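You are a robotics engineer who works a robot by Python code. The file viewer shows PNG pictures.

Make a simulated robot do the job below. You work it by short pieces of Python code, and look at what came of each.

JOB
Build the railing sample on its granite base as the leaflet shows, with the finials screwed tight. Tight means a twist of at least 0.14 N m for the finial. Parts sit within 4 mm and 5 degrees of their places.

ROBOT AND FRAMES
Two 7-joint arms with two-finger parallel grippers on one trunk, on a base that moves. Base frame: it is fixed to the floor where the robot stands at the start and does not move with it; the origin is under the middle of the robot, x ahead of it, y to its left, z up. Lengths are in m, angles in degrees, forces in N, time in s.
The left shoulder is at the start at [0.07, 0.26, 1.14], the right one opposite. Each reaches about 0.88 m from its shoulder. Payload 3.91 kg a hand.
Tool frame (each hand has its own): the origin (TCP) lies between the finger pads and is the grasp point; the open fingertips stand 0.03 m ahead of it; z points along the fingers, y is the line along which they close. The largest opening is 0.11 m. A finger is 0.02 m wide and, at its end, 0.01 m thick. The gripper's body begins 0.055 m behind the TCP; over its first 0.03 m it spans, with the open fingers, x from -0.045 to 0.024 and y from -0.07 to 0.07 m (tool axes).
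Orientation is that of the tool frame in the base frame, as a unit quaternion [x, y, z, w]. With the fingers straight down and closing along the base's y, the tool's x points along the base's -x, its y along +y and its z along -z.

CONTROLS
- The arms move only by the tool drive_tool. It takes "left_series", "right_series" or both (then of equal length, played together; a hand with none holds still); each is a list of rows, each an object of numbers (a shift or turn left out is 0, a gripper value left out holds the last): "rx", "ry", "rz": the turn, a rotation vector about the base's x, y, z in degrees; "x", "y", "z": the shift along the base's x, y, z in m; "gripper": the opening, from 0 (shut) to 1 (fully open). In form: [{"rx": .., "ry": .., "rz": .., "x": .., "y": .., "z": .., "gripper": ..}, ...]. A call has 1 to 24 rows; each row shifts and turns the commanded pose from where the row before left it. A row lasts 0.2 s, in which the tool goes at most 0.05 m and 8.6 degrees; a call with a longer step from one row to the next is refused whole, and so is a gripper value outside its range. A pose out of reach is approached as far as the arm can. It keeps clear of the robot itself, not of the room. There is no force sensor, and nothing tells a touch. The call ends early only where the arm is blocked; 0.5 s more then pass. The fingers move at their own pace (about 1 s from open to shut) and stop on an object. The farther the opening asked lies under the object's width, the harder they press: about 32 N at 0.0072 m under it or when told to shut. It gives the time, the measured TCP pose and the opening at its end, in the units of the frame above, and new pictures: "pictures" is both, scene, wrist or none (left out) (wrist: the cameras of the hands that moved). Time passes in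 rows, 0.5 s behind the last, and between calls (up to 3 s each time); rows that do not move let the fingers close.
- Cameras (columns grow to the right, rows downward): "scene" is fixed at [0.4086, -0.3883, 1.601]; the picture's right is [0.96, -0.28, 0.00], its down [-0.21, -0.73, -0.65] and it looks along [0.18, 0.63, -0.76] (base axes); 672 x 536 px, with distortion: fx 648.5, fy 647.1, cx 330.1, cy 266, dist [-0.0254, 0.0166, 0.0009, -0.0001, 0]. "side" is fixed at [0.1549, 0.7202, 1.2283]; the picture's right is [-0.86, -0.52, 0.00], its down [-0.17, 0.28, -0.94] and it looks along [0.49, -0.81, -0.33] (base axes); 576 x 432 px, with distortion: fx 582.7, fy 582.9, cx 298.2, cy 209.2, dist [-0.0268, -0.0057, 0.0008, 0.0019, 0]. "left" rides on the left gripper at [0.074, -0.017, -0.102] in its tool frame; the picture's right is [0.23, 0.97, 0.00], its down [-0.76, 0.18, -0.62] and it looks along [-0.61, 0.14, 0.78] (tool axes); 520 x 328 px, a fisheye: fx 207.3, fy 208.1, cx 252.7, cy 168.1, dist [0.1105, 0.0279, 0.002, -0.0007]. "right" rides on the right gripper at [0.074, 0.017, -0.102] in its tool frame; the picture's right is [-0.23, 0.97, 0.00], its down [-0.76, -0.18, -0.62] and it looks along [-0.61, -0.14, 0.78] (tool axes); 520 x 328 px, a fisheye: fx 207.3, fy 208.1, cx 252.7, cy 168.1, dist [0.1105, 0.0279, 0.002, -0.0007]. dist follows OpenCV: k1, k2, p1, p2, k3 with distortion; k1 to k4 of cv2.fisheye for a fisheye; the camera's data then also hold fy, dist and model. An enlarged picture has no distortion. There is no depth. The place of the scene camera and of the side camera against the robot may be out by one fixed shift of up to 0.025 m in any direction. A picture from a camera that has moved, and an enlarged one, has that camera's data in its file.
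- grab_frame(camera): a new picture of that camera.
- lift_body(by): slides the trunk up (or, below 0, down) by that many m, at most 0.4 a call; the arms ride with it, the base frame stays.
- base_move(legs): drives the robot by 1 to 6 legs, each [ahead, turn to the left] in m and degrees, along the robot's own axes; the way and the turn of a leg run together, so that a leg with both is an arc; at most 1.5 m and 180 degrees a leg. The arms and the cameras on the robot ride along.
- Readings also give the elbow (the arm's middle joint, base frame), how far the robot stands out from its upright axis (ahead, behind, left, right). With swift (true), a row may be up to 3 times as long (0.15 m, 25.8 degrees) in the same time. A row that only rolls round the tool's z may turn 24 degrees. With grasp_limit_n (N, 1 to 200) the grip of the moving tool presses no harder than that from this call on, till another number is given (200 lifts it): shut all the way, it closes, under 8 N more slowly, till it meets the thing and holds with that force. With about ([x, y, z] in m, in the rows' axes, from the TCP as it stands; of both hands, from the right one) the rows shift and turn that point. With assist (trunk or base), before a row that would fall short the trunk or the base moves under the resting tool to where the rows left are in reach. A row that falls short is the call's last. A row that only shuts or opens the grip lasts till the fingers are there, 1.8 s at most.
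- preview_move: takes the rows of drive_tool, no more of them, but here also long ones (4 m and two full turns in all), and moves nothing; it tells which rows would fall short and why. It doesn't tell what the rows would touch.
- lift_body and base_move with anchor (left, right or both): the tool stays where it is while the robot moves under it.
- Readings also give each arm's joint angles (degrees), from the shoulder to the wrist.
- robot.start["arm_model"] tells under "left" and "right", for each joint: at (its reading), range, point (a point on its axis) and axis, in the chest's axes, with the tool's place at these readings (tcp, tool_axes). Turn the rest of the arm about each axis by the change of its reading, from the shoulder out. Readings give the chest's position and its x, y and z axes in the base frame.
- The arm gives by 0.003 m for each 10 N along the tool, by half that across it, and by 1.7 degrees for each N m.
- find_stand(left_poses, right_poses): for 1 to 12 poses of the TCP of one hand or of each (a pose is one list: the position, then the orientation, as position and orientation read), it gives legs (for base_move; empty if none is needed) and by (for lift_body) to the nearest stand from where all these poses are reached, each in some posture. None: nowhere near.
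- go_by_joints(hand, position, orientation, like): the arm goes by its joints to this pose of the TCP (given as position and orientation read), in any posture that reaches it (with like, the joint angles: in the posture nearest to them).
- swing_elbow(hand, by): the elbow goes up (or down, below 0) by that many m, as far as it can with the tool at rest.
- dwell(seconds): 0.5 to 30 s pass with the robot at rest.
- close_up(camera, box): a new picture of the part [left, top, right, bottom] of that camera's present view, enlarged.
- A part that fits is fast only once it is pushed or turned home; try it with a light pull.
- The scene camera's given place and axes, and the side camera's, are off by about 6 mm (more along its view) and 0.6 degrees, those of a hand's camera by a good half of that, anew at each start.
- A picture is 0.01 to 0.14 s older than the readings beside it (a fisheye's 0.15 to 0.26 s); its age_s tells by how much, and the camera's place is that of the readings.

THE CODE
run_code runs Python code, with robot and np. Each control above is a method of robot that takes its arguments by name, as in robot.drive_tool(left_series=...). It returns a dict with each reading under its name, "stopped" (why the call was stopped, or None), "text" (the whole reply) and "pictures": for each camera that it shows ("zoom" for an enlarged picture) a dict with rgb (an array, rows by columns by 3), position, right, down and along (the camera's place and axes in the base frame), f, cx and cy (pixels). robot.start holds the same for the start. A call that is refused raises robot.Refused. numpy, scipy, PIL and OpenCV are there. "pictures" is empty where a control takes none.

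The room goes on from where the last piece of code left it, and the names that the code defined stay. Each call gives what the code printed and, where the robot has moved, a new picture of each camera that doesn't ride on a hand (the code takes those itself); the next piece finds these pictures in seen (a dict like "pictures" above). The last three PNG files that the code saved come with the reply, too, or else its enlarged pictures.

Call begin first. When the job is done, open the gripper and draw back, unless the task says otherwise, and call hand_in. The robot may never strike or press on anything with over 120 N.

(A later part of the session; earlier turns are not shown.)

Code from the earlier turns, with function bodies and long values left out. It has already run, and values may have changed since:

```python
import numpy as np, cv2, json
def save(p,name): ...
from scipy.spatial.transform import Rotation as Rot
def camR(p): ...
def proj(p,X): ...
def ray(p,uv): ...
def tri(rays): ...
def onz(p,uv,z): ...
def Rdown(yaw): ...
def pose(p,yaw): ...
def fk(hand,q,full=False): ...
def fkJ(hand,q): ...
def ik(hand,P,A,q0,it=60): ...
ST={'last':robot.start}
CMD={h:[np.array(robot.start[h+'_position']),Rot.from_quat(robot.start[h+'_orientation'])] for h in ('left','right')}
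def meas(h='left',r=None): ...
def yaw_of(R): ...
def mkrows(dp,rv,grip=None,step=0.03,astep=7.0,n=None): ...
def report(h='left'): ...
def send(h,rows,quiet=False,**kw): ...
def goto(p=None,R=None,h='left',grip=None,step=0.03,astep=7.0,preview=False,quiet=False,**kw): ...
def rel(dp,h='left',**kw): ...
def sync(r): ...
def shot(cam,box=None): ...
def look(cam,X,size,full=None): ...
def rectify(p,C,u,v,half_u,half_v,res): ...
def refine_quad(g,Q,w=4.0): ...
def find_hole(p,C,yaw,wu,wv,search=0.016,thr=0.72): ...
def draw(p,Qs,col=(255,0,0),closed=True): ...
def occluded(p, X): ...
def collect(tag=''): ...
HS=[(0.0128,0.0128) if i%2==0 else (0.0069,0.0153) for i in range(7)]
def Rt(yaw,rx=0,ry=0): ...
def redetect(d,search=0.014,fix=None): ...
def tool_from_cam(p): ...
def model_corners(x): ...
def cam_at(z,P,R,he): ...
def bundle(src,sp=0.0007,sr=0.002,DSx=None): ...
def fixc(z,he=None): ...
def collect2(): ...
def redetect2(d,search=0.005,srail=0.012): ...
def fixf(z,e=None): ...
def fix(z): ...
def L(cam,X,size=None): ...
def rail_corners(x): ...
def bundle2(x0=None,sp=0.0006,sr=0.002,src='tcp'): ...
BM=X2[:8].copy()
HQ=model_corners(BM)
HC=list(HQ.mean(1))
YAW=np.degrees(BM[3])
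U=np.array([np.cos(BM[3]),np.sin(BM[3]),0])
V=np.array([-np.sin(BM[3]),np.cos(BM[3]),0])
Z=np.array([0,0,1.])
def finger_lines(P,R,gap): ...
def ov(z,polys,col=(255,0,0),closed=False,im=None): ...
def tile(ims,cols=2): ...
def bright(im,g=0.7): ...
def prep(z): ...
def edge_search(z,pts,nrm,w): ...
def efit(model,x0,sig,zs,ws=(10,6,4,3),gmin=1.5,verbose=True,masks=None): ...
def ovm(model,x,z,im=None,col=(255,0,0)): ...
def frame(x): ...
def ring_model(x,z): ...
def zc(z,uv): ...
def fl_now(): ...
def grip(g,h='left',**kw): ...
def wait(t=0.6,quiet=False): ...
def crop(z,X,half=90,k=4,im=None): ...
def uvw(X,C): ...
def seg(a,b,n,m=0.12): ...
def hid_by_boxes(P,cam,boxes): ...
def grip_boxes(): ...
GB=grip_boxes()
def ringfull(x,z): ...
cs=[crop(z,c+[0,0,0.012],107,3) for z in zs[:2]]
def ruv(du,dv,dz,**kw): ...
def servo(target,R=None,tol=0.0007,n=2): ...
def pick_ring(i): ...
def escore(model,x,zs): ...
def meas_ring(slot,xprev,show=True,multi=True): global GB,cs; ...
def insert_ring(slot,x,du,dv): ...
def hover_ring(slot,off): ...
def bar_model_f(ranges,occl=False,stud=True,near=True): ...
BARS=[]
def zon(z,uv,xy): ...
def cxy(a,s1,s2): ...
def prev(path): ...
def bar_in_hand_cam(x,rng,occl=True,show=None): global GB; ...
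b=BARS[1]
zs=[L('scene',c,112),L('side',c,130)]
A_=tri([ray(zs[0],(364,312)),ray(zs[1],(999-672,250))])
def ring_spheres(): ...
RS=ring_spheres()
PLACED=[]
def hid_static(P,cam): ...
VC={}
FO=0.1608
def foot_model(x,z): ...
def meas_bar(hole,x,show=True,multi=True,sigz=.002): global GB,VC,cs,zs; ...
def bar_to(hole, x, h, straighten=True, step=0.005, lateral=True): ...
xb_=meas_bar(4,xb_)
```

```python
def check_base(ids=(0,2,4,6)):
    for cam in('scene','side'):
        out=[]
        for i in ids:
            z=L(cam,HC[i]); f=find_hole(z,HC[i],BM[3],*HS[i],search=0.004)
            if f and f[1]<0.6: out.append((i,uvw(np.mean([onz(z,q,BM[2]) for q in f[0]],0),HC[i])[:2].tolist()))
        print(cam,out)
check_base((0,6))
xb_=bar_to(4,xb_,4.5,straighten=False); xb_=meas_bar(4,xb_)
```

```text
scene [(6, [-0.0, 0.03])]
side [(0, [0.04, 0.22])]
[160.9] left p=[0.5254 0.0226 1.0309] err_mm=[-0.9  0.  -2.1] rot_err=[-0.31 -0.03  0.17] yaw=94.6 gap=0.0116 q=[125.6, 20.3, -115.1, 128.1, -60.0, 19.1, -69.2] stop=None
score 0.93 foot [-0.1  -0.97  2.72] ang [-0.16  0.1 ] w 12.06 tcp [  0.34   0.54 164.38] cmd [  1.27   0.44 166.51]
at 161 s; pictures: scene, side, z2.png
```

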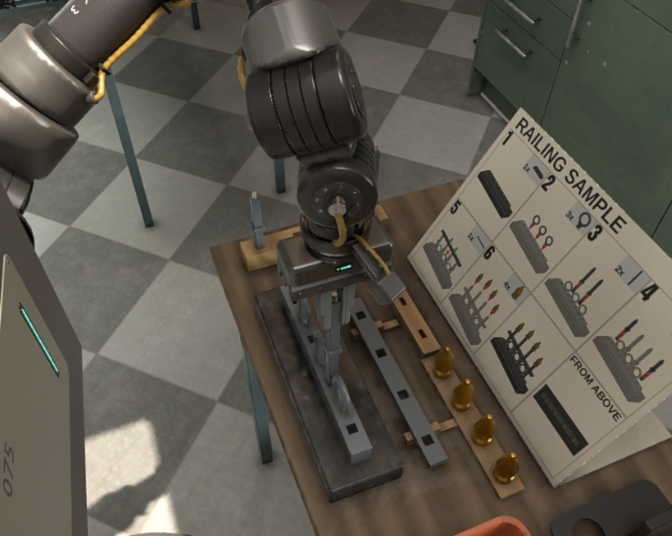

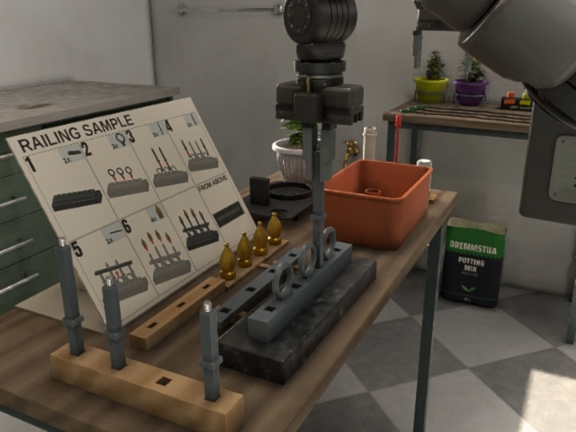

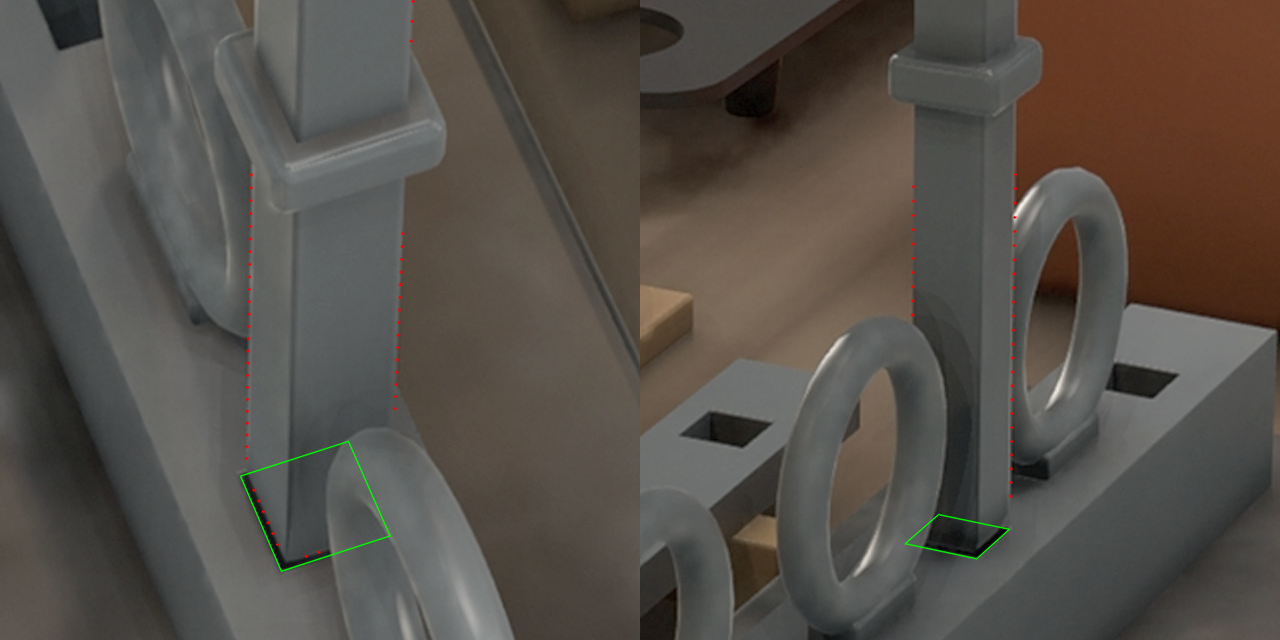

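```python
def ez(): return (meas()[0]-CMD['left'][0])[2]*1000
def feed(total,step=6.0,lim=2.6,rate=0.0015):
    e0=ez(); done=0
    while done<total-1e-6:
        s=min(step,total-done); ruv(0,0,-s,step=rate,quiet=True); done+=s; lag=ez()-e0
        print(f'  down {done:.1f} lag {lag:.1f} tcp z {meas()[0][2]:.4f}')
        if lag>lim:
            wait(0.5,True); lag=ez()-e0
            if lag>lim: print('  resisted, lag',round(lag,1)); break
    return done,lag
ruv(0.1,0.8,0,quiet=True); wait(0.5)
print(feed(7,3.5)); report()
```

```text
[162.0] left p=[0.5252 0.0234 1.0312] err_mm=[-1.2  0.  -1.8] rot_err=[-0.31 -0.03  0.17] yaw=94.6 gap=0.0116 q=[125.6, 20.5, -115.2, 128.2, -60.1, 19.2, -69.2] stop=None
  down 3.5 lag 0.0 tcp z 1.0277
  down 7.0 lag 0.4 tcp z 1.0246
(7.0, np.float64(0.4000000000006221))
[164.0] left p=[0.5261 0.0222 1.0246] err_mm=[-0.3 -1.2 -1.4] rot_err=[ 0.02 -0.02  0.17] yaw=94.6 gap=0.0116 q=[125.0, 19.6, -116.3, 128.1, -59.2, 17.9, -69.0] stop=None
at 164 s; pictures: scene, side
```

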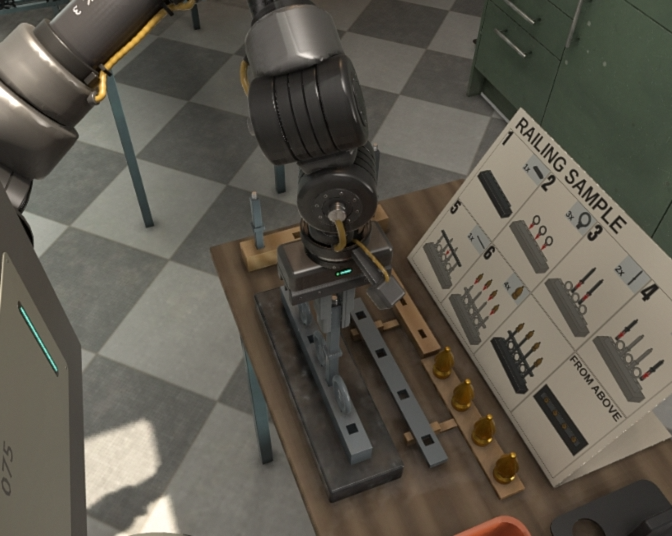

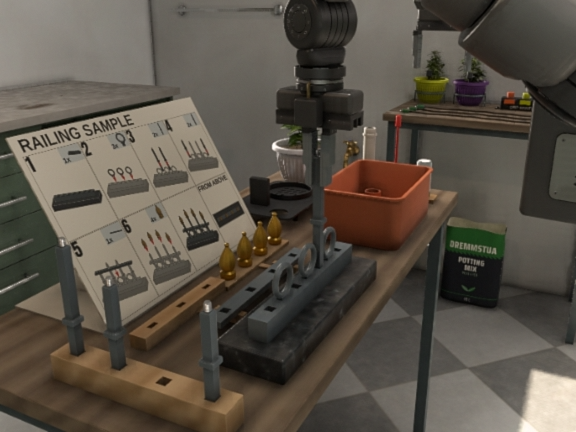

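```python
print(feed(20,5)); print(feed(12,2)); report()
c=HC[4]+0.04*Z; zs=[L('scene',c,112),L('side',c,110)]; save(tile([bright(z['rgb']) for z in zs]),'z2.png')
```

```text
down 5.0 lag 1.0 tcp z 1.0206
  down 10.0 lag 0.7 tcp z 1.0153
  down 15.0 lag 1.0 tcp z 1.0106
  down 20.0 lag 0.9 tcp z 1.0055
(20, np.float64(0.8999999999996788))
  down 2.0 lag -0.7 tcp z 1.0028
  down 4.0 lag 0.4 tcp z 1.0019
  down 6.0 lag 1.3 tcp z 1.0008
  down 8.0 lag 3.3 tcp z 1.0008
  resisted, lag 3.3
(8, np.float64(3.2999999999991925))
[171.4] left p=[0.5242 0.022  1.0008] err_mm=[-2.2 -1.4  2.8] rot_err=[ 0.02 -0.18  0.17] yaw=94.6 gap=0.0116 q=[121.9, 19.2, -117.3, 128.4, -59.0, 14.1, -68.9] stop=None
at 171 s; pictures: scene, side, z2.png
```

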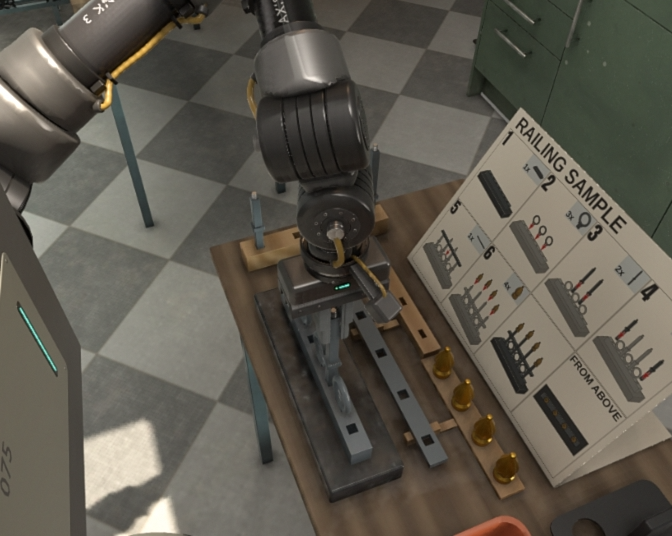

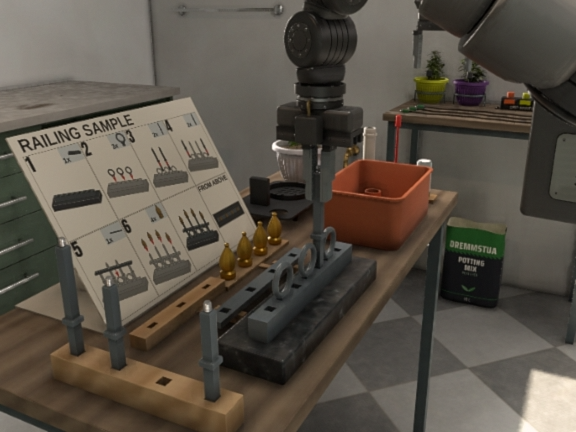

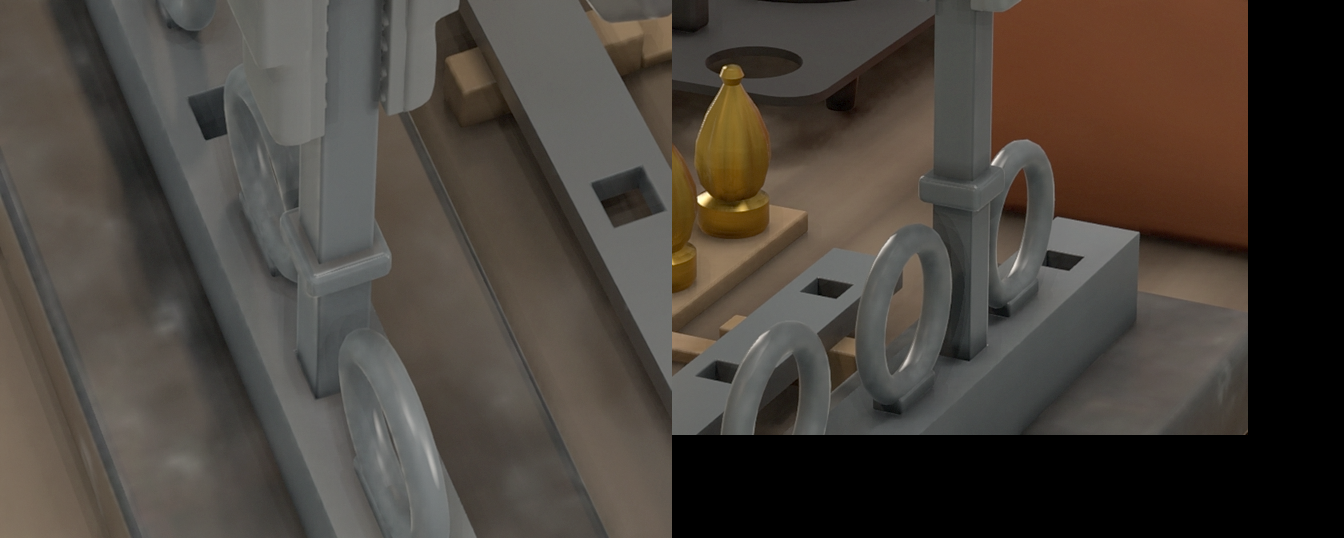

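```python
ruv(0,0,-2,step=0.001,quiet=True); wait(0.5)
Ub=lambda k,a,s1,s2:(HC[k]+s1*a/2*U+s2*a/2*V)[:2]
print('collar top above rail',zon(zs[0],(319,262),Ub(4,.012,-1,-1))-BM[2],zon(zs[1],(972-672,183),Ub(4,.012,-1,1))-BM[2])
ruv(0,0,5.5,step=0.002,quiet=True); grip(0.36); rel((0,0,0.075),step=0.02,quiet=True); PLACED.append((4,0.154))
def pick_bar(i,depth):
    b=BARS[i]
    goto((b[0]+0.001,b[1]+0.001,max(CMD['left'][0][2],1.07)),Rdown(95.7),grip=0.36,quiet=True)
    goto((b[0]+0.001,b[1]+0.001,b[2]+0.04),quiet=True)
    goto((b[0]+0.001,b[1]+0.001,b[2]-depth+0.001),step=0.012,quiet=True); wait(0.7)
    Lr=[(-0.013,-(b[2]-0.895),20)]
    for k in range(2):
        d=bar_in_hand_cam(b,Lr)
        if abs(d[0]-0.35)<0.45 and abs(d[1])<1.2: break
        assert abs(d[0])<5 and abs(d[1])<5
        ruv(d[0]-0.35,d[1],0,quiet=True); wait(0.5,True)
    grip(0,grasp_limit_n=32); wait(0.5,True); Pg=meas()[0].copy()
    assert 0.009<ST['last']['left_finger_gap']<0.0135
    rel((0,0,0.012),step=0.003,quiet=True); rel((0,0,0.033),step=0.005)
    fo=Pg[2]-0.8049
    goto((CMD['left'][0][0],CMD['left'][0][1],0.94+fo),quiet=True)
    return fo
FO=pick_bar(3,0.02); print(FO)
```

```text
[172.4] left p=[0.5242 0.0222 1.0007] err_mm=[-2.2 -1.2  4.7] rot_err=[-0.14 -0.19  0.17] yaw=94.6 gap=0.0116 q=[121.8, 19.4, -117.3, 128.3, -59.0, 14.1, -69.1] stop=None
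collar top above rail 0.054377027566387404 0.05357702756638738
[174.0] left p=[0.5248 0.0221 1.0008] err_mm=[-1.6 -1.3 -0.7] rot_err=[-0.15  0.14  0.17] yaw=94.6 gap=0.0397 q=[121.8, 19.4, -117.2, 128.3, -59.1, 14.2, -69.0] stop=None
[181.4] left p=[0.6839 0.3313 0.966 ] err_mm=[ 0.3 -1.7 -0.5] rot_err=[-0.08 -0.08  0.21] yaw=95.9 gap=0.0397 q=[116.7, 44.3, -134.2, 83.3, -67.3, 21.5, -137.4] stop=None
score 0.74 bar top rel. TCP (u,v,z) [ 1.39  0.43 19.69]
score 0.72 bar top rel. TCP (u,v,z) [-0.05 -0.12 19.94]
[183.1] left p=[0.6843 0.3325 0.9641] err_mm=[-0.3 -1.1 -2.4] rot_err=[-0.08 -0.08  0.21] yaw=95.9 gap=0.0118 q=[116.6, 44.0, -134.3, 82.7, -67.2, 21.7, -137.7] stop=None
[186.8] left p=[0.6832 0.333  1.0119] err_mm=[-1.4 -0.6  0.4] rot_err=[-0.08 -0.08  0.21] yaw=95.9 gap=0.0118 q=[121.5, 43.4, -134.1, 82.0, -71.9, 25.0, -139.5] stop=None
0.1592
at 188 s; pictures: scene, side, z1.png
```

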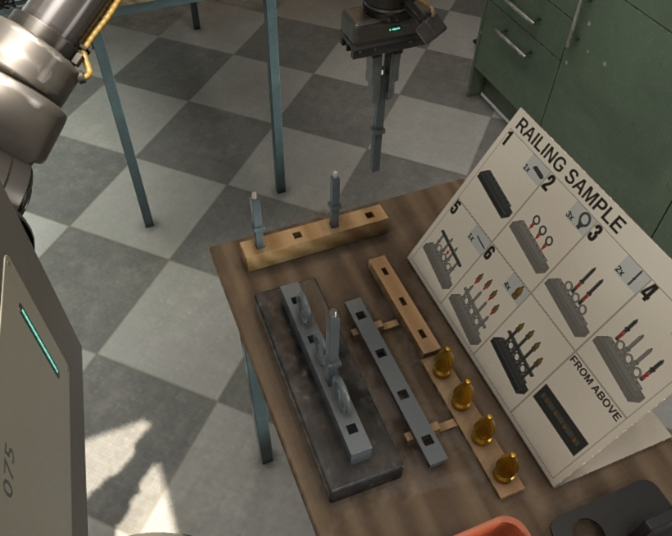

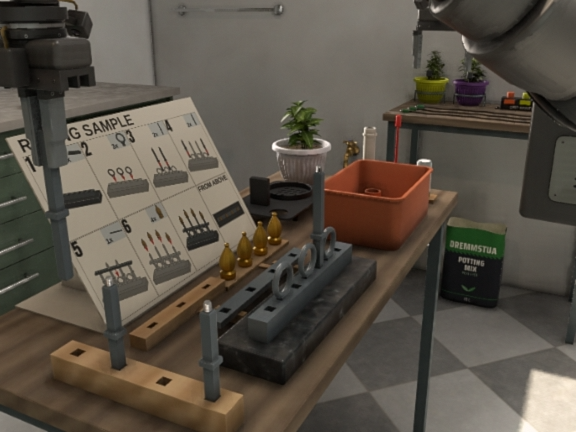

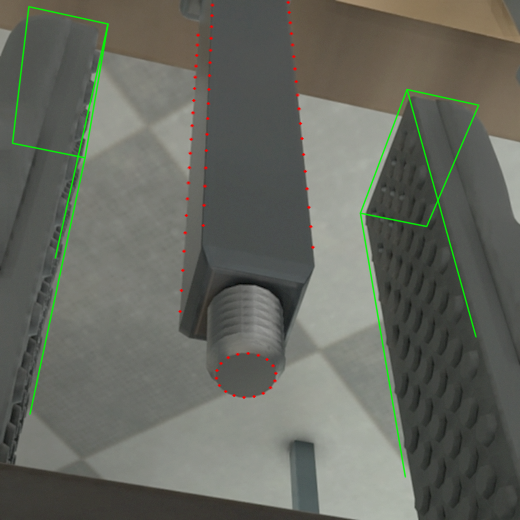

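```python
def approach_bar(hole,FO,upper):
    goto((HC[hole][0]+0.001,HC[hole][1]+0.001,0.94+FO),Rdown(90+YAW-0.2),quiet=True)
    goto((HC[hole][0]+0.001,HC[hole][1]+0.001,0.925+FO),step=0.005,quiet=True); wait(0.8)
    x=meas_bar(hole,np.r_[meas()[0]+[0,0,-FO],0,0,BM[3],0.0119,upper],False)
    assert np.abs(uvw(x[:3],HC[hole])[:2]).max()<5
    x=bar_to(hole,x,25,straighten=np.abs(x[3:5]).max()>np.radians(0.3)); x=meas_bar(hole,x,False)
    x=bar_to(hole,x,5.5,straighten=False); return meas_bar(hole,x)
xb_=approach_bar(2,FO,0.125)
```

```text
[192.3] left p=[0.5179 0.0935 1.082 ] err_mm=[-2.4 -1.1 -2.2] rot_err=[-0.15 -0.33  0.49] yaw=94.9 gap=0.0118 q=[133.6, 32.3, -114.7, 131.7, -65.7, 26.8, -77.2] stop=None
score 0.83 foot [-0.77 -0.16 53.66] ang [-0.12 -0.24] w 12.05 tcp [ -1.39   0.01 215.48] cmd [  1.08   0.92 217.68]
[194.4] left p=[0.5204 0.0947 1.0542] err_mm=[-0.6 -0.1 -1.3] rot_err=[-0.15 -0.33  0.49] yaw=94.9 gap=0.0118 q=[129.6, 32.1, -115.8, 132.7, -65.1, 21.8, -76.5] stop=None
score 0.89 foot [ 0.96  0.24 25.54] ang [-0.15 -0.21] w 12.07 tcp [  1.2    1.   187.68] cmd [  1.85   1.08 189.02]
[196.3] left p=[0.5182 0.0927 1.0342] err_mm=[-1.9 -1.8 -1.3] rot_err=[-0.15 -0.33  0.49] yaw=94.9 gap=0.0118 q=[126.8, 31.6, -116.3, 133.4, -64.6, 18.3, -75.6] stop=None
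score 0.91 foot [-0.38 -1.15  5.7 ] ang [-0.14 -0.21] w 12.05 tcp [ -1.15  -0.81 167.68] cmd [  0.89   0.84 168.97]
at 196 s; pictures: scene, side, z2.png
```

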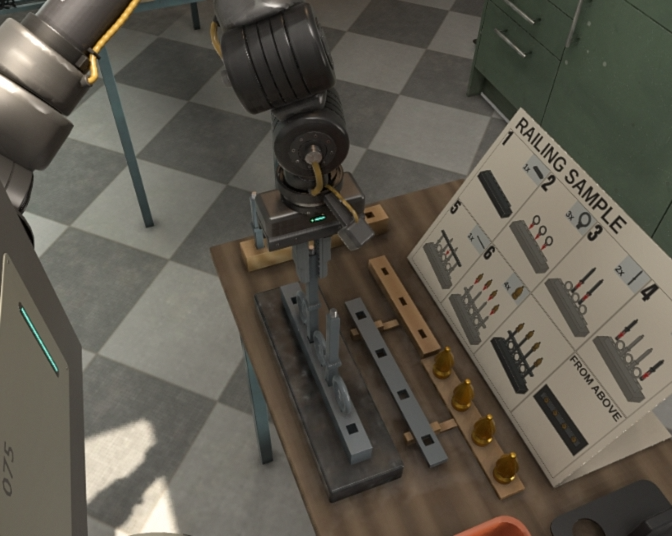

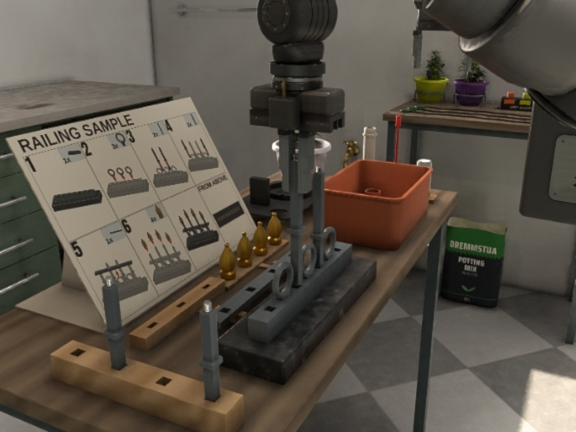

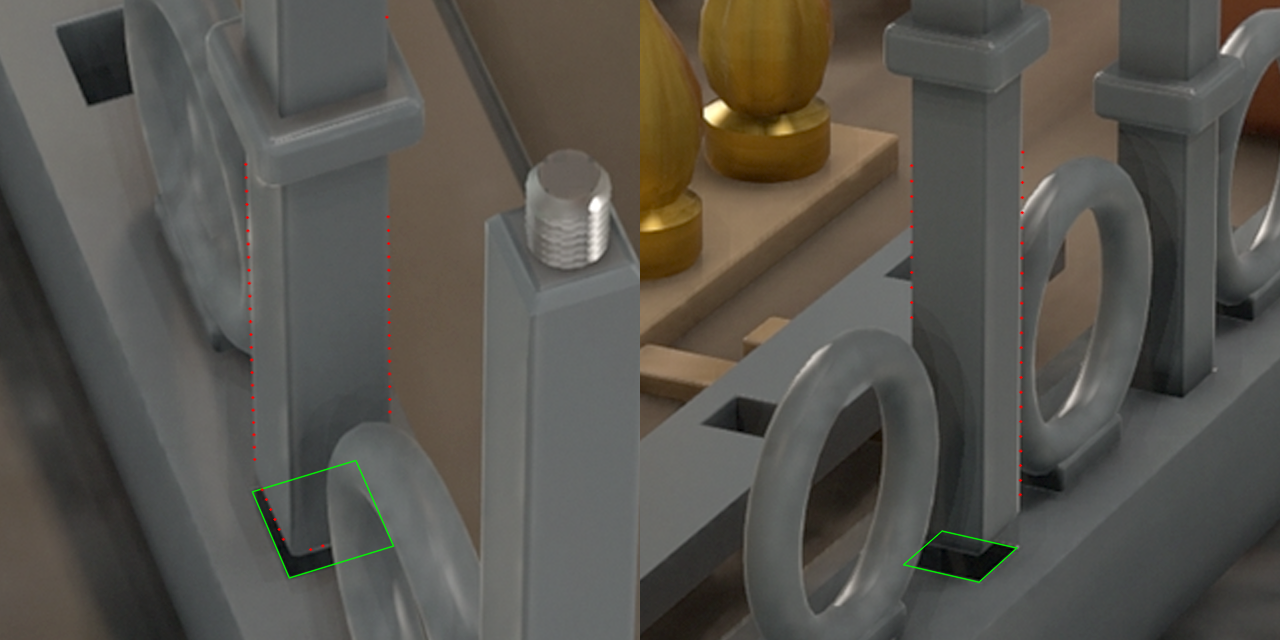

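```python
def insert_bar(hole,x):
    f=uvw(x[:3],HC[hole]); ruv(-f[0]*0.9,-f[1]*0.9,-(f[2]-3),step=0.0015,quiet=True); wait(0.5); z0=meas()[0][2]
    d,lag=feed(7,3.5); assert lag<2.6,'did not enter'
    d,lag=feed(19,5); assert lag<2.6,'stuck'
    feed(12,2.0,lim=3.5); report(); print('travel from 3 mm above',round((z0-meas()[0][2])*1000,1))
    c=HC[hole]+0.04*Z; global zs; zs=[L('scene',c,112),L('side',c,110)]
    col=[HC[hole]+0.054*Z+0.006*(s1*U+s2*V) for s1,s2 in((1,1),(1,-1),(-1,-1),(-1,1))]
    save(tile([ov(z,[col],(0,255,0),True,bright(z['rgb'])) for z in zs]),'z2.png')
insert_bar(2,xb_)
```

```text
[197.5] left p=[0.5187 0.0952 1.0319] err_mm=[-1.7 -0.4 -0.9] rot_err=[-0.15 -0.33  0.49] yaw=94.9 gap=0.0118 q=[126.4, 31.9, -116.6, 133.3, -64.7, 17.9, -76.1] stop=None
  down 3.5 lag 0.5 tcp z 1.0289
  down 7.0 lag -0.3 tcp z 1.0246
  down 5.0 lag -0.4 tcp z 1.0192
  down 10.0 lag 2.2 tcp z 1.0168
  down 15.0 lag -0.0 tcp z 1.0096
  down 19.0 lag 0.3 tcp z 1.0059
  down 2.0 lag 0.1 tcp z 1.0040
  down 4.0 lag -0.1 tcp z 1.0018
  down 6.0 lag 1.5 tcp z 1.0014
  down 8.0 lag 3.5 tcp z 1.0014
  down 10.0 lag 5.5 tcp z 1.0014
  resisted, lag 5.5
[207.8] left p=[0.5195 0.094  1.0014] err_mm=[-0.9 -1.6  4.6] rot_err=[-0.23 -0.25  0.33] yaw=94.8 gap=0.0118 q=[121.9, 31.4, -117.6, 133.5, -64.4, 12.8, -76.0] stop=None
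travel from 3 mm above 30.5
at 208 s; pictures: scene, side, z2.png
```

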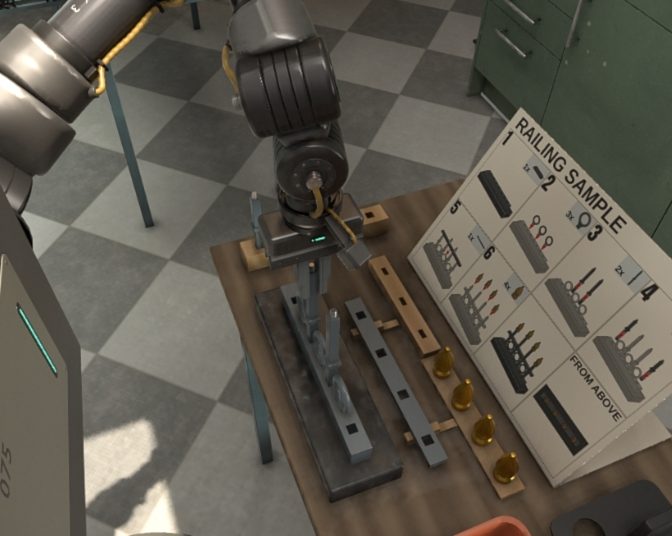

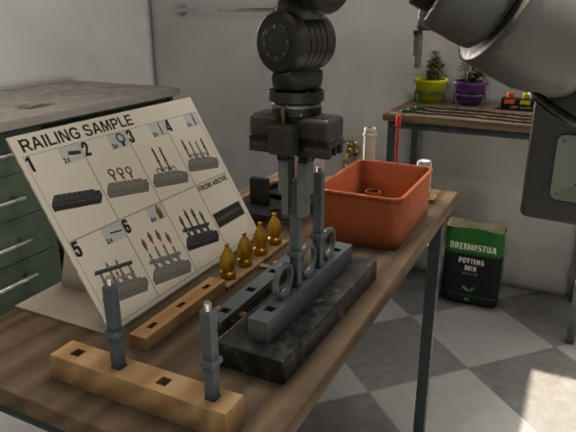

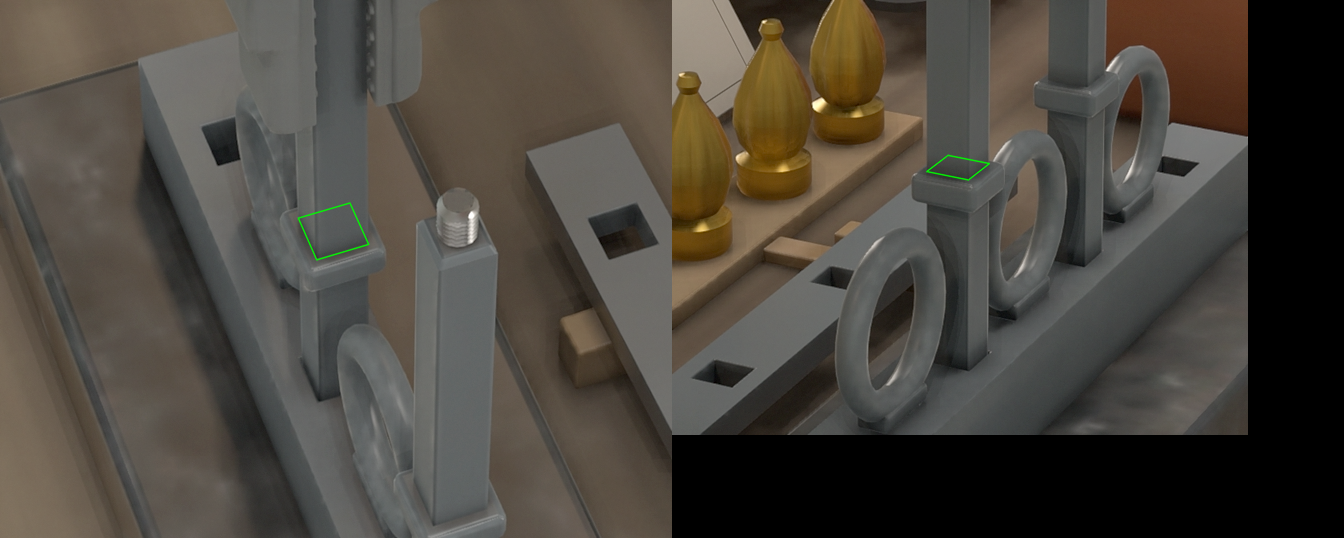

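```python
ruv(0,0,5.3,step=0.002,quiet=True); grip(0.36); rel((0,0,0.075),step=0.02,quiet=True); PLACED.append((2,0.154))
FO=pick_bar(2,0.014); print(FO)
goto((0.61,-0.045,0.94+FO),Rdown(90+YAW-0.2),quiet=True)
xb_=approach_bar(6,FO,0.097)
```

```text
[209.4] left p=[0.5187 0.093  1.001 ] err_mm=[-1.7 -2.6 -1.1] rot_err=[-0.32 -0.17  0.01] yaw=94.5 gap=0.0397 q=[121.8, 31.3, -117.5, 133.8, -64.4, 12.6, -76.1] stop=None
[216.3] left p=[0.6173 0.3265 0.9363] err_mm=[-1.7 -0.  -1.2] rot_err=[-0.08 -0.08  0.14] yaw=95.8 gap=0.0397 q=[116.7, 53.5, -131.2, 100.3, -68.3, 12.0, -130.1] stop=None
score 0.81 bar top rel. TCP (u,v,z) [ 1.56 -0.48 13.82]
score 0.81 bar top rel. TCP (u,v,z) [-0.03 -0.04 13.82]
[218.2] left p=[0.6189 0.3255 0.9381] err_mm=[-1.4 -0.7  0.6] rot_err=[-0.08 -0.08  0.14] yaw=95.8 gap=0.0117 q=[116.6, 53.3, -131.2, 99.9, -68.3, 12.2, -130.2] stop=None
[221.7] left p=[0.6202 0.3251 0.9814] err_mm=[-0.1 -1.1 -1.1] rot_err=[-0.08 -0.08  0.14] yaw=95.8 gap=0.0117 q=[121.7, 53.2, -129.8, 100.2, -73.4, 15.8, -130.7] stop=None
0.1332000000000001
[229.1] left p=[ 0.5306 -0.0487  1.0563] err_mm=[-1.3 -0.2 -1.9] rot_err=[-0.23 -0.25 -0.08] yaw=94.4 gap=0.0117 q=[123.0, 11.4, -105.1, 119.2, -66.6, 24.0, -66.3] stop=None
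score 0.94 foot [-0.01  0.13 56.66] ang [-0.1  -0.04] w 12.04 tcp [ -0.26   0.86 189.78] cmd [  1.08   0.92 191.68]
[231.5] left p=[ 0.5322 -0.0501  1.0248] err_mm=[ 0.3 -1.4 -1.7] rot_err=[-0.23 -0.25 -0.08] yaw=94.4 gap=0.0117 q=[119.3, 10.6, -106.7, 119.8, -66.0, 19.4, -65.7] stop=None
score 0.92 foot [ 0.72 -0.28 25.61] ang [-0.13 -0.04] w 12.04 tcp [  1.22  -0.67 158.28] cmd [  1.08   0.78 160.01]
[233.3] left p=[ 0.5302 -0.0508  1.0056] err_mm=[-1.  -2.4 -0.8] rot_err=[-0.23 -0.25 -0.08] yaw=94.4 gap=0.0117 q=[117.0, 10.1, -107.8, 120.2, -65.6, 16.5, -65.3] stop=None
code29:6: RuntimeWarning: invalid value encountered in divide
  a=np.array(a,float);b=np.array(b,float); t=np.linspace(m,1-m,n)[:,None]; return a+(b-a)*t,np.tile((b-a)/np.linalg.norm(b-a),(n,1))
score 0.94 foot [-0.31 -0.32  5.85] ang [-0.1  -0.04] w 12.04 tcp [ -0.83  -1.2  139.08] cmd [  0.37   1.07 139.9 ]
at 233 s; pictures: scene, side, z1.png, z2.png
```

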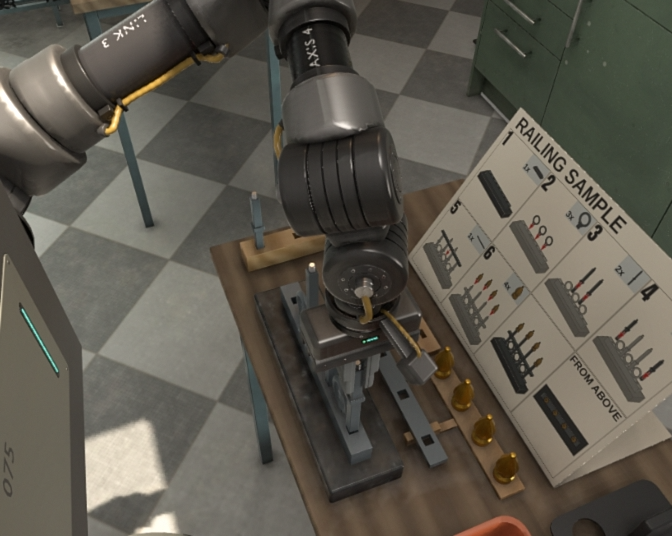

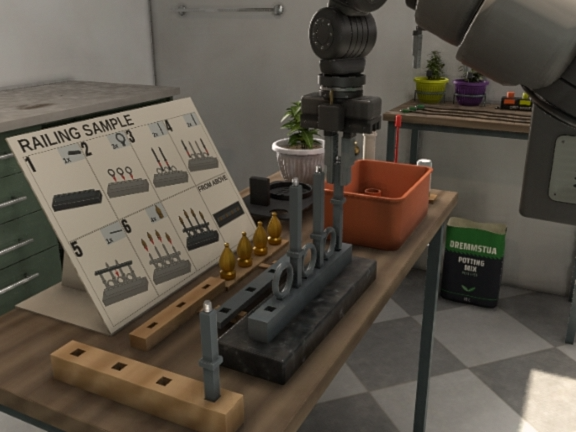

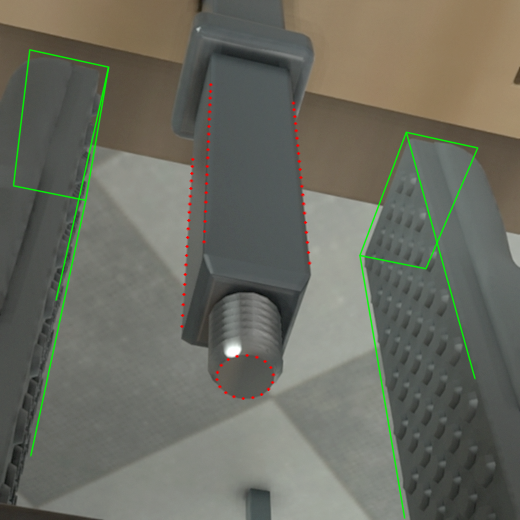

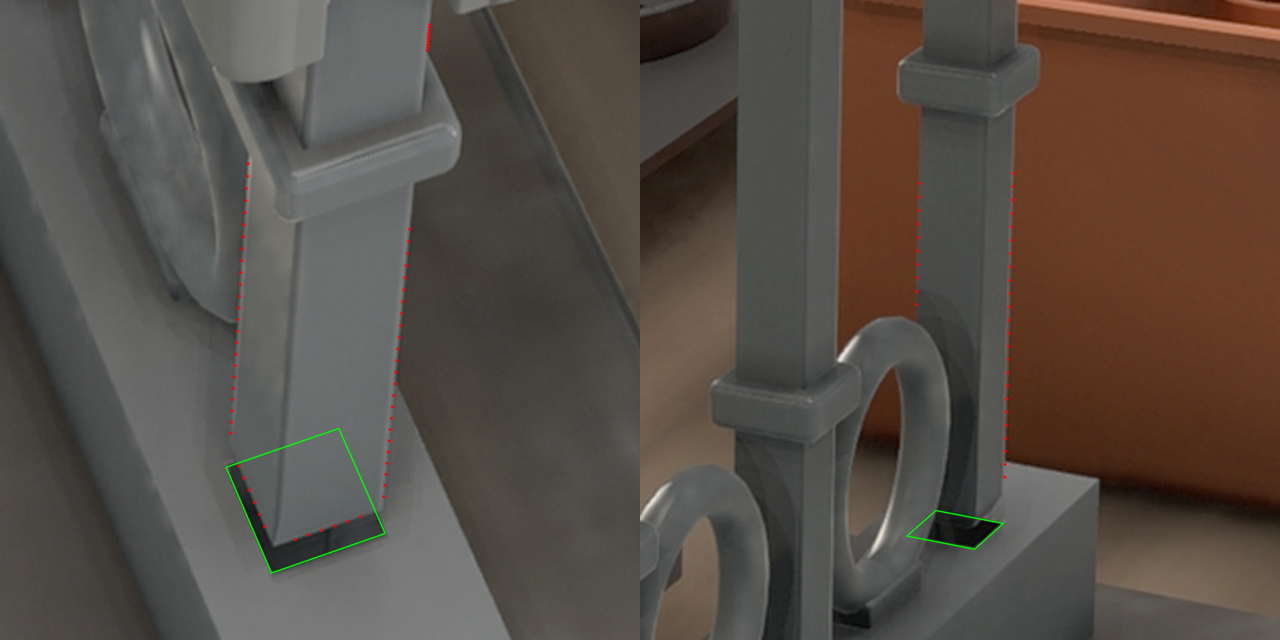

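```python
insert_bar(6,xb_)
```

```text
[234.5] left p=[ 0.5319 -0.0497  1.0016] err_mm=[ 0.4 -1.6 -2. ] rot_err=[-0.23 -0.25 -0.08] yaw=94.4 gap=0.0117 q=[116.6, 10.2, -108.0, 120.4, -65.5, 16.1, -65.3] stop=None
  down 3.5 lag 1.4 tcp z 0.9995
  down 7.0 lag 1.0 tcp z 0.9956
  down 5.0 lag -0.9 tcp z 0.9897
  down 10.0 lag -0.3 tcp z 0.9853
  down 15.0 lag -0.3 tcp z 0.9803
  down 19.0 lag -0.2 tcp z 0.9764
  down 2.0 lag -0.4 tcp z 0.9740
  down 4.0 lag 0.7 tcp z 0.9731
  down 6.0 lag 2.7 tcp z 0.9731
  down 8.0 lag 4.7 tcp z 0.9731
  resisted, lag 4.7
[243.5] left p=[ 0.5299 -0.0492  0.9731] err_mm=[-1.6 -1.1  3.5] rot_err=[-0.07 -0.25 -0.08] yaw=94.4 gap=0.0117 q=[113.5, 9.1, -110.5, 120.0, -64.3, 11.9, -65.4] stop=None
travel from 3 mm above 28.5
at 244 s; pictures: scene, side, z2.png
```

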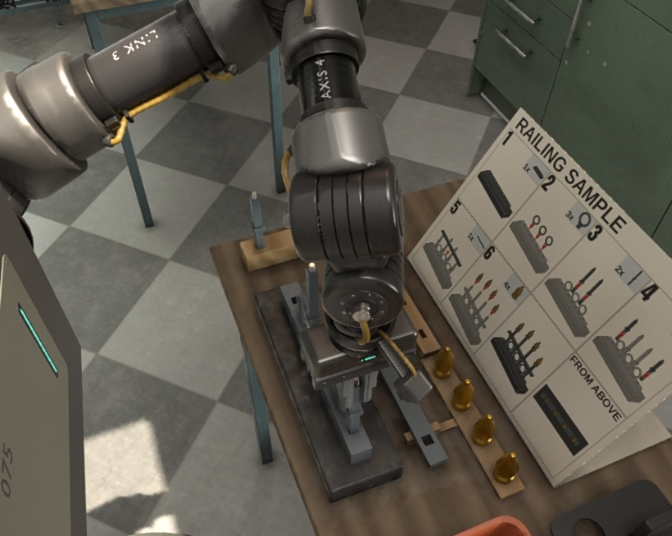

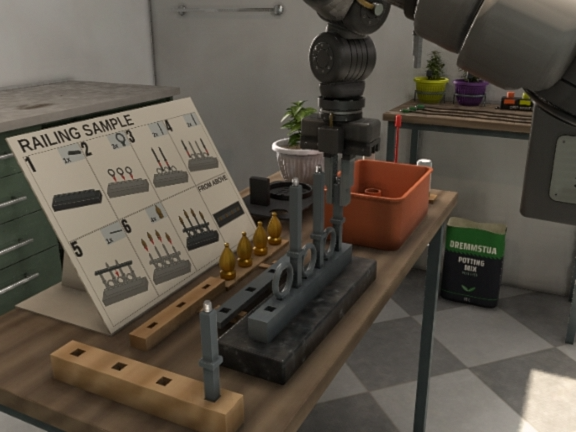

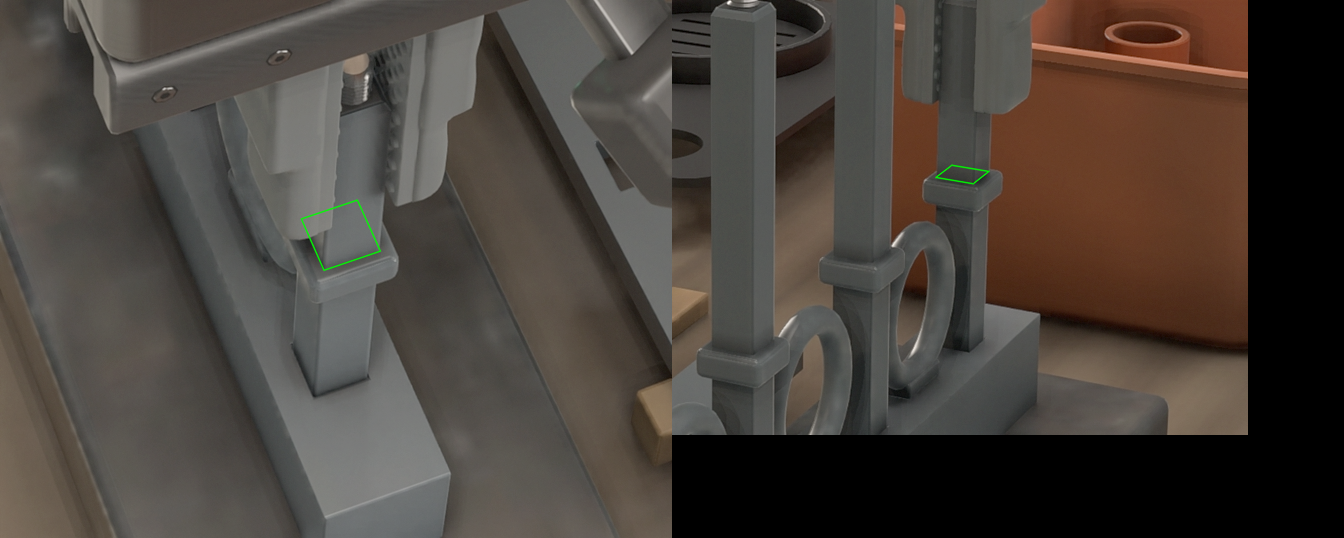

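```python
ruv(0,0,4.5,step=0.002,quiet=True); grip(0.36); rel((0,0,0.105),step=0.02,quiet=True); PLACED.append((6,0.12))
FO=pick_bar(0,0.014); print(FO)
xb_=approach_bar(0,FO,0.097)
```

```text
[245.1] left p=[ 0.5315 -0.048   0.9714] err_mm=[ 0.   0.1 -2.7] rot_err=[-0.16 -0.17  0.01] yaw=94.5 gap=0.0398 q=[113.4, 9.1, -110.5, 120.0, -64.3, 11.8, -65.4] stop=None
[253.2] left p=[0.4886 0.313  0.9347] err_mm=[-1.3 -0.5 -2.9] rot_err=[ 0.02 -0.32  0.14] yaw=95.8 gap=0.0398 q=[125.7, 67.4, -135.2, 129.9, -72.6, 2.4, -115.6] stop=None
score 0.92 bar top rel. TCP (u,v,z) [ 1.05  0.33 15.62]
score 0.92 bar top rel. TCP (u,v,z) [ 0.62  0.41 15.48]
[255.3] left p=[0.489  0.3128 0.9347] err_mm=[-1.5 -1.1 -2.9] rot_err=[-0.15 -0.33  0.14] yaw=95.8 gap=0.0118 q=[125.6, 67.3, -135.1, 129.8, -72.5, 2.5, -115.7] stop=None
[258.9] left p=[0.4881 0.3137 0.9816] err_mm=[-2.4 -0.2 -1. ] rot_err=[-0.15 -0.33  0.14] yaw=95.8 gap=0.0118 q=[132.3, 67.8, -131.9, 131.1, -78.6, 9.7, -114.7] stop=None
0.12980000000000003
[263.4] left p=[0.5141 0.1647 1.0529] err_mm=[-0.4 -1.5 -1.9] rot_err=[-0.16 -0.01  0.17] yaw=94.6 gap=0.0118 q=[134.5, 42.2, -122.9, 134.4, -67.2, 22.1, -87.6] stop=None
score 0.87 foot [-0.3  -0.09 54.85] ang [-0.09  0.03] w 12.06 tcp [  0.6   -0.52 186.38] cmd [  1.08   0.92 188.28]
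[265.5] left p=[0.5146 0.1647 1.023 ] err_mm=[-0.2 -1.6 -1.9] rot_err=[-0.16 -0.01  0.17] yaw=94.6 gap=0.0118 q=[130.6, 41.9, -124.9, 135.1, -65.4, 16.7, -87.1] stop=None
score 0.89 foot [ 0.14  0.18 25.37] ang [-0.14  0.05] w 12.03 tcp [  1.1   -0.56 156.48] cmd [  1.38   1.01 158.42]
[267.3] left p=[0.5134 0.164  1.0048] err_mm=[-1.2 -2.1 -0.3] rot_err=[-0.16 -0.01  0.17] yaw=94.6 gap=0.0118 q=[127.6, 41.8, -125.4, 135.4, -64.8, 13.3, -86.9] stop=None
score 0.87 foot [-0.13 -0.16  5.67] ang [-0.09 -0.05] w 12.08 tcp [ -0.15  -1.16 138.28] cmd [  1.23   0.83 138.56]
at 267 s; pictures: scene, side, z1.png, z2.png
```

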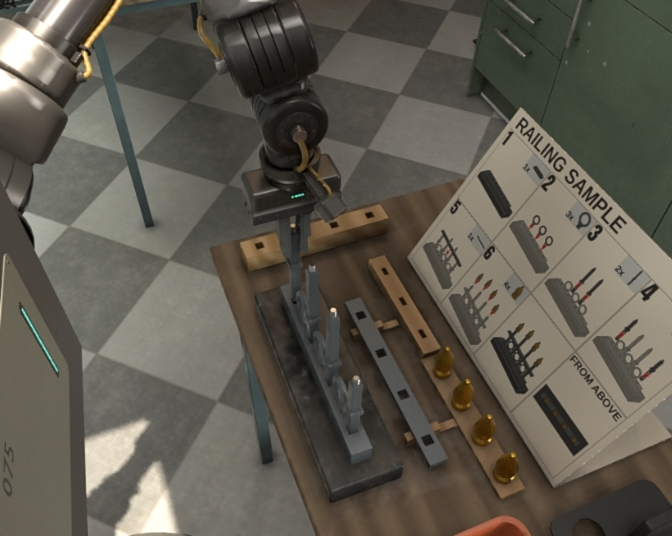

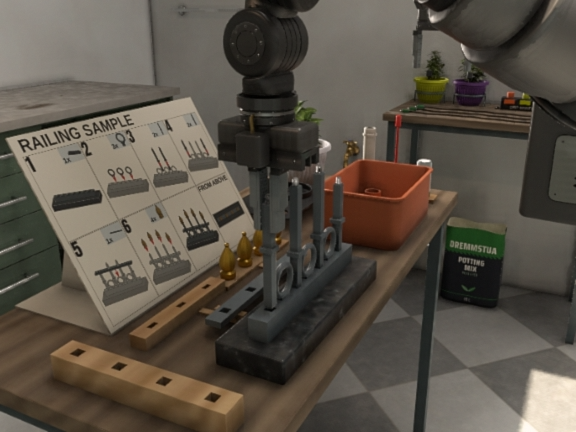

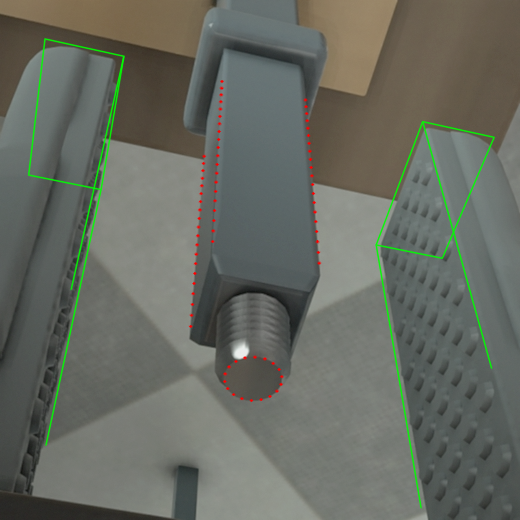

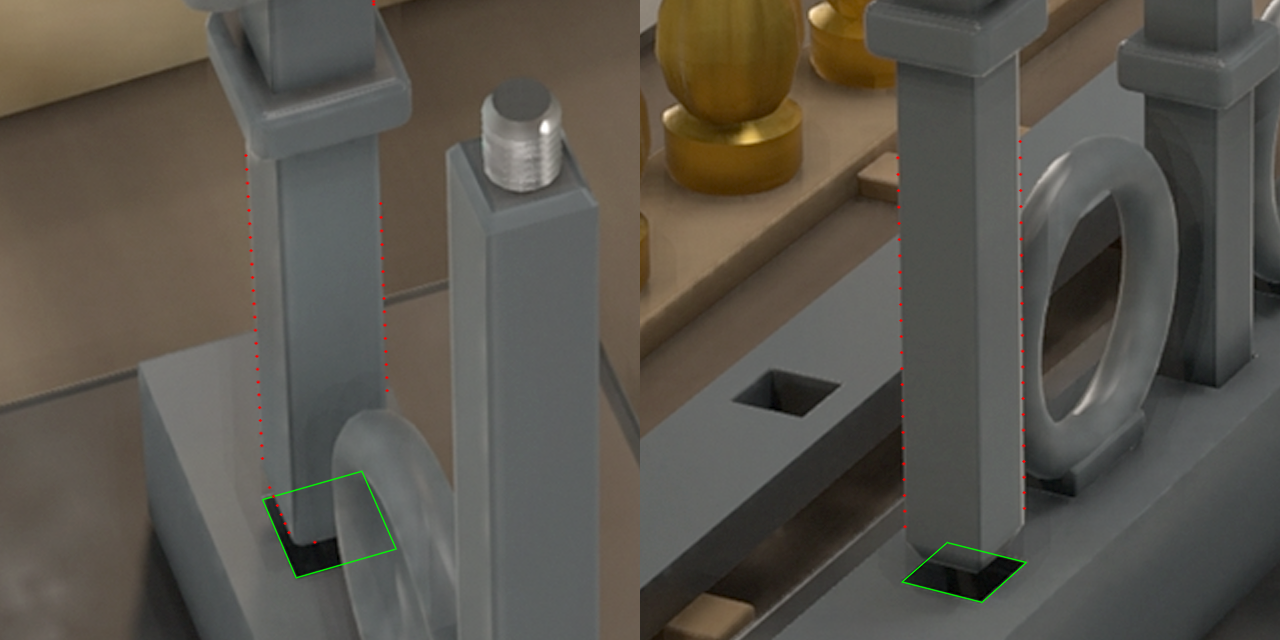

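```python
insert_bar(0,xb_)
```

```text
[268.5] left p=[0.5146 0.1643 1.    ] err_mm=[-0.1 -1.9 -2.4] rot_err=[-0.16 -0.01  0.17] yaw=94.6 gap=0.0118 q=[127.1, 41.7, -125.5, 135.3, -64.7, 12.8, -87.0] stop=None
  down 3.5 lag 1.3 tcp z 0.9978
  down 7.0 lag 0.8 tcp z 0.9938
  down 5.0 lag -0.1 tcp z 0.9887
  down 10.0 lag 0.7 tcp z 0.9845
  down 15.0 lag -0.5 tcp z 0.9783
  down 19.0 lag -0.9 tcp z 0.9739
  down 2.0 lag 1.0 tcp z 0.9729
  down 4.0 lag 1.1 tcp z 0.9710
  down 6.0 lag 3.1 tcp z 0.9710
  down 8.0 lag 5.1 tcp z 0.9710
  resisted, lag 5.1
[277.4] left p=[0.5141 0.1643 0.971 ] err_mm=[-0.6 -1.9  2.6] rot_err=[-0.07 -0.41  0.01] yaw=94.5 gap=0.0118 q=[122.1, 41.5, -126.2, 135.2, -63.9, 7.0, -87.0] stop=None
travel from 3 mm above 29.0
at 277 s; pictures: scene, side, z2.png
```

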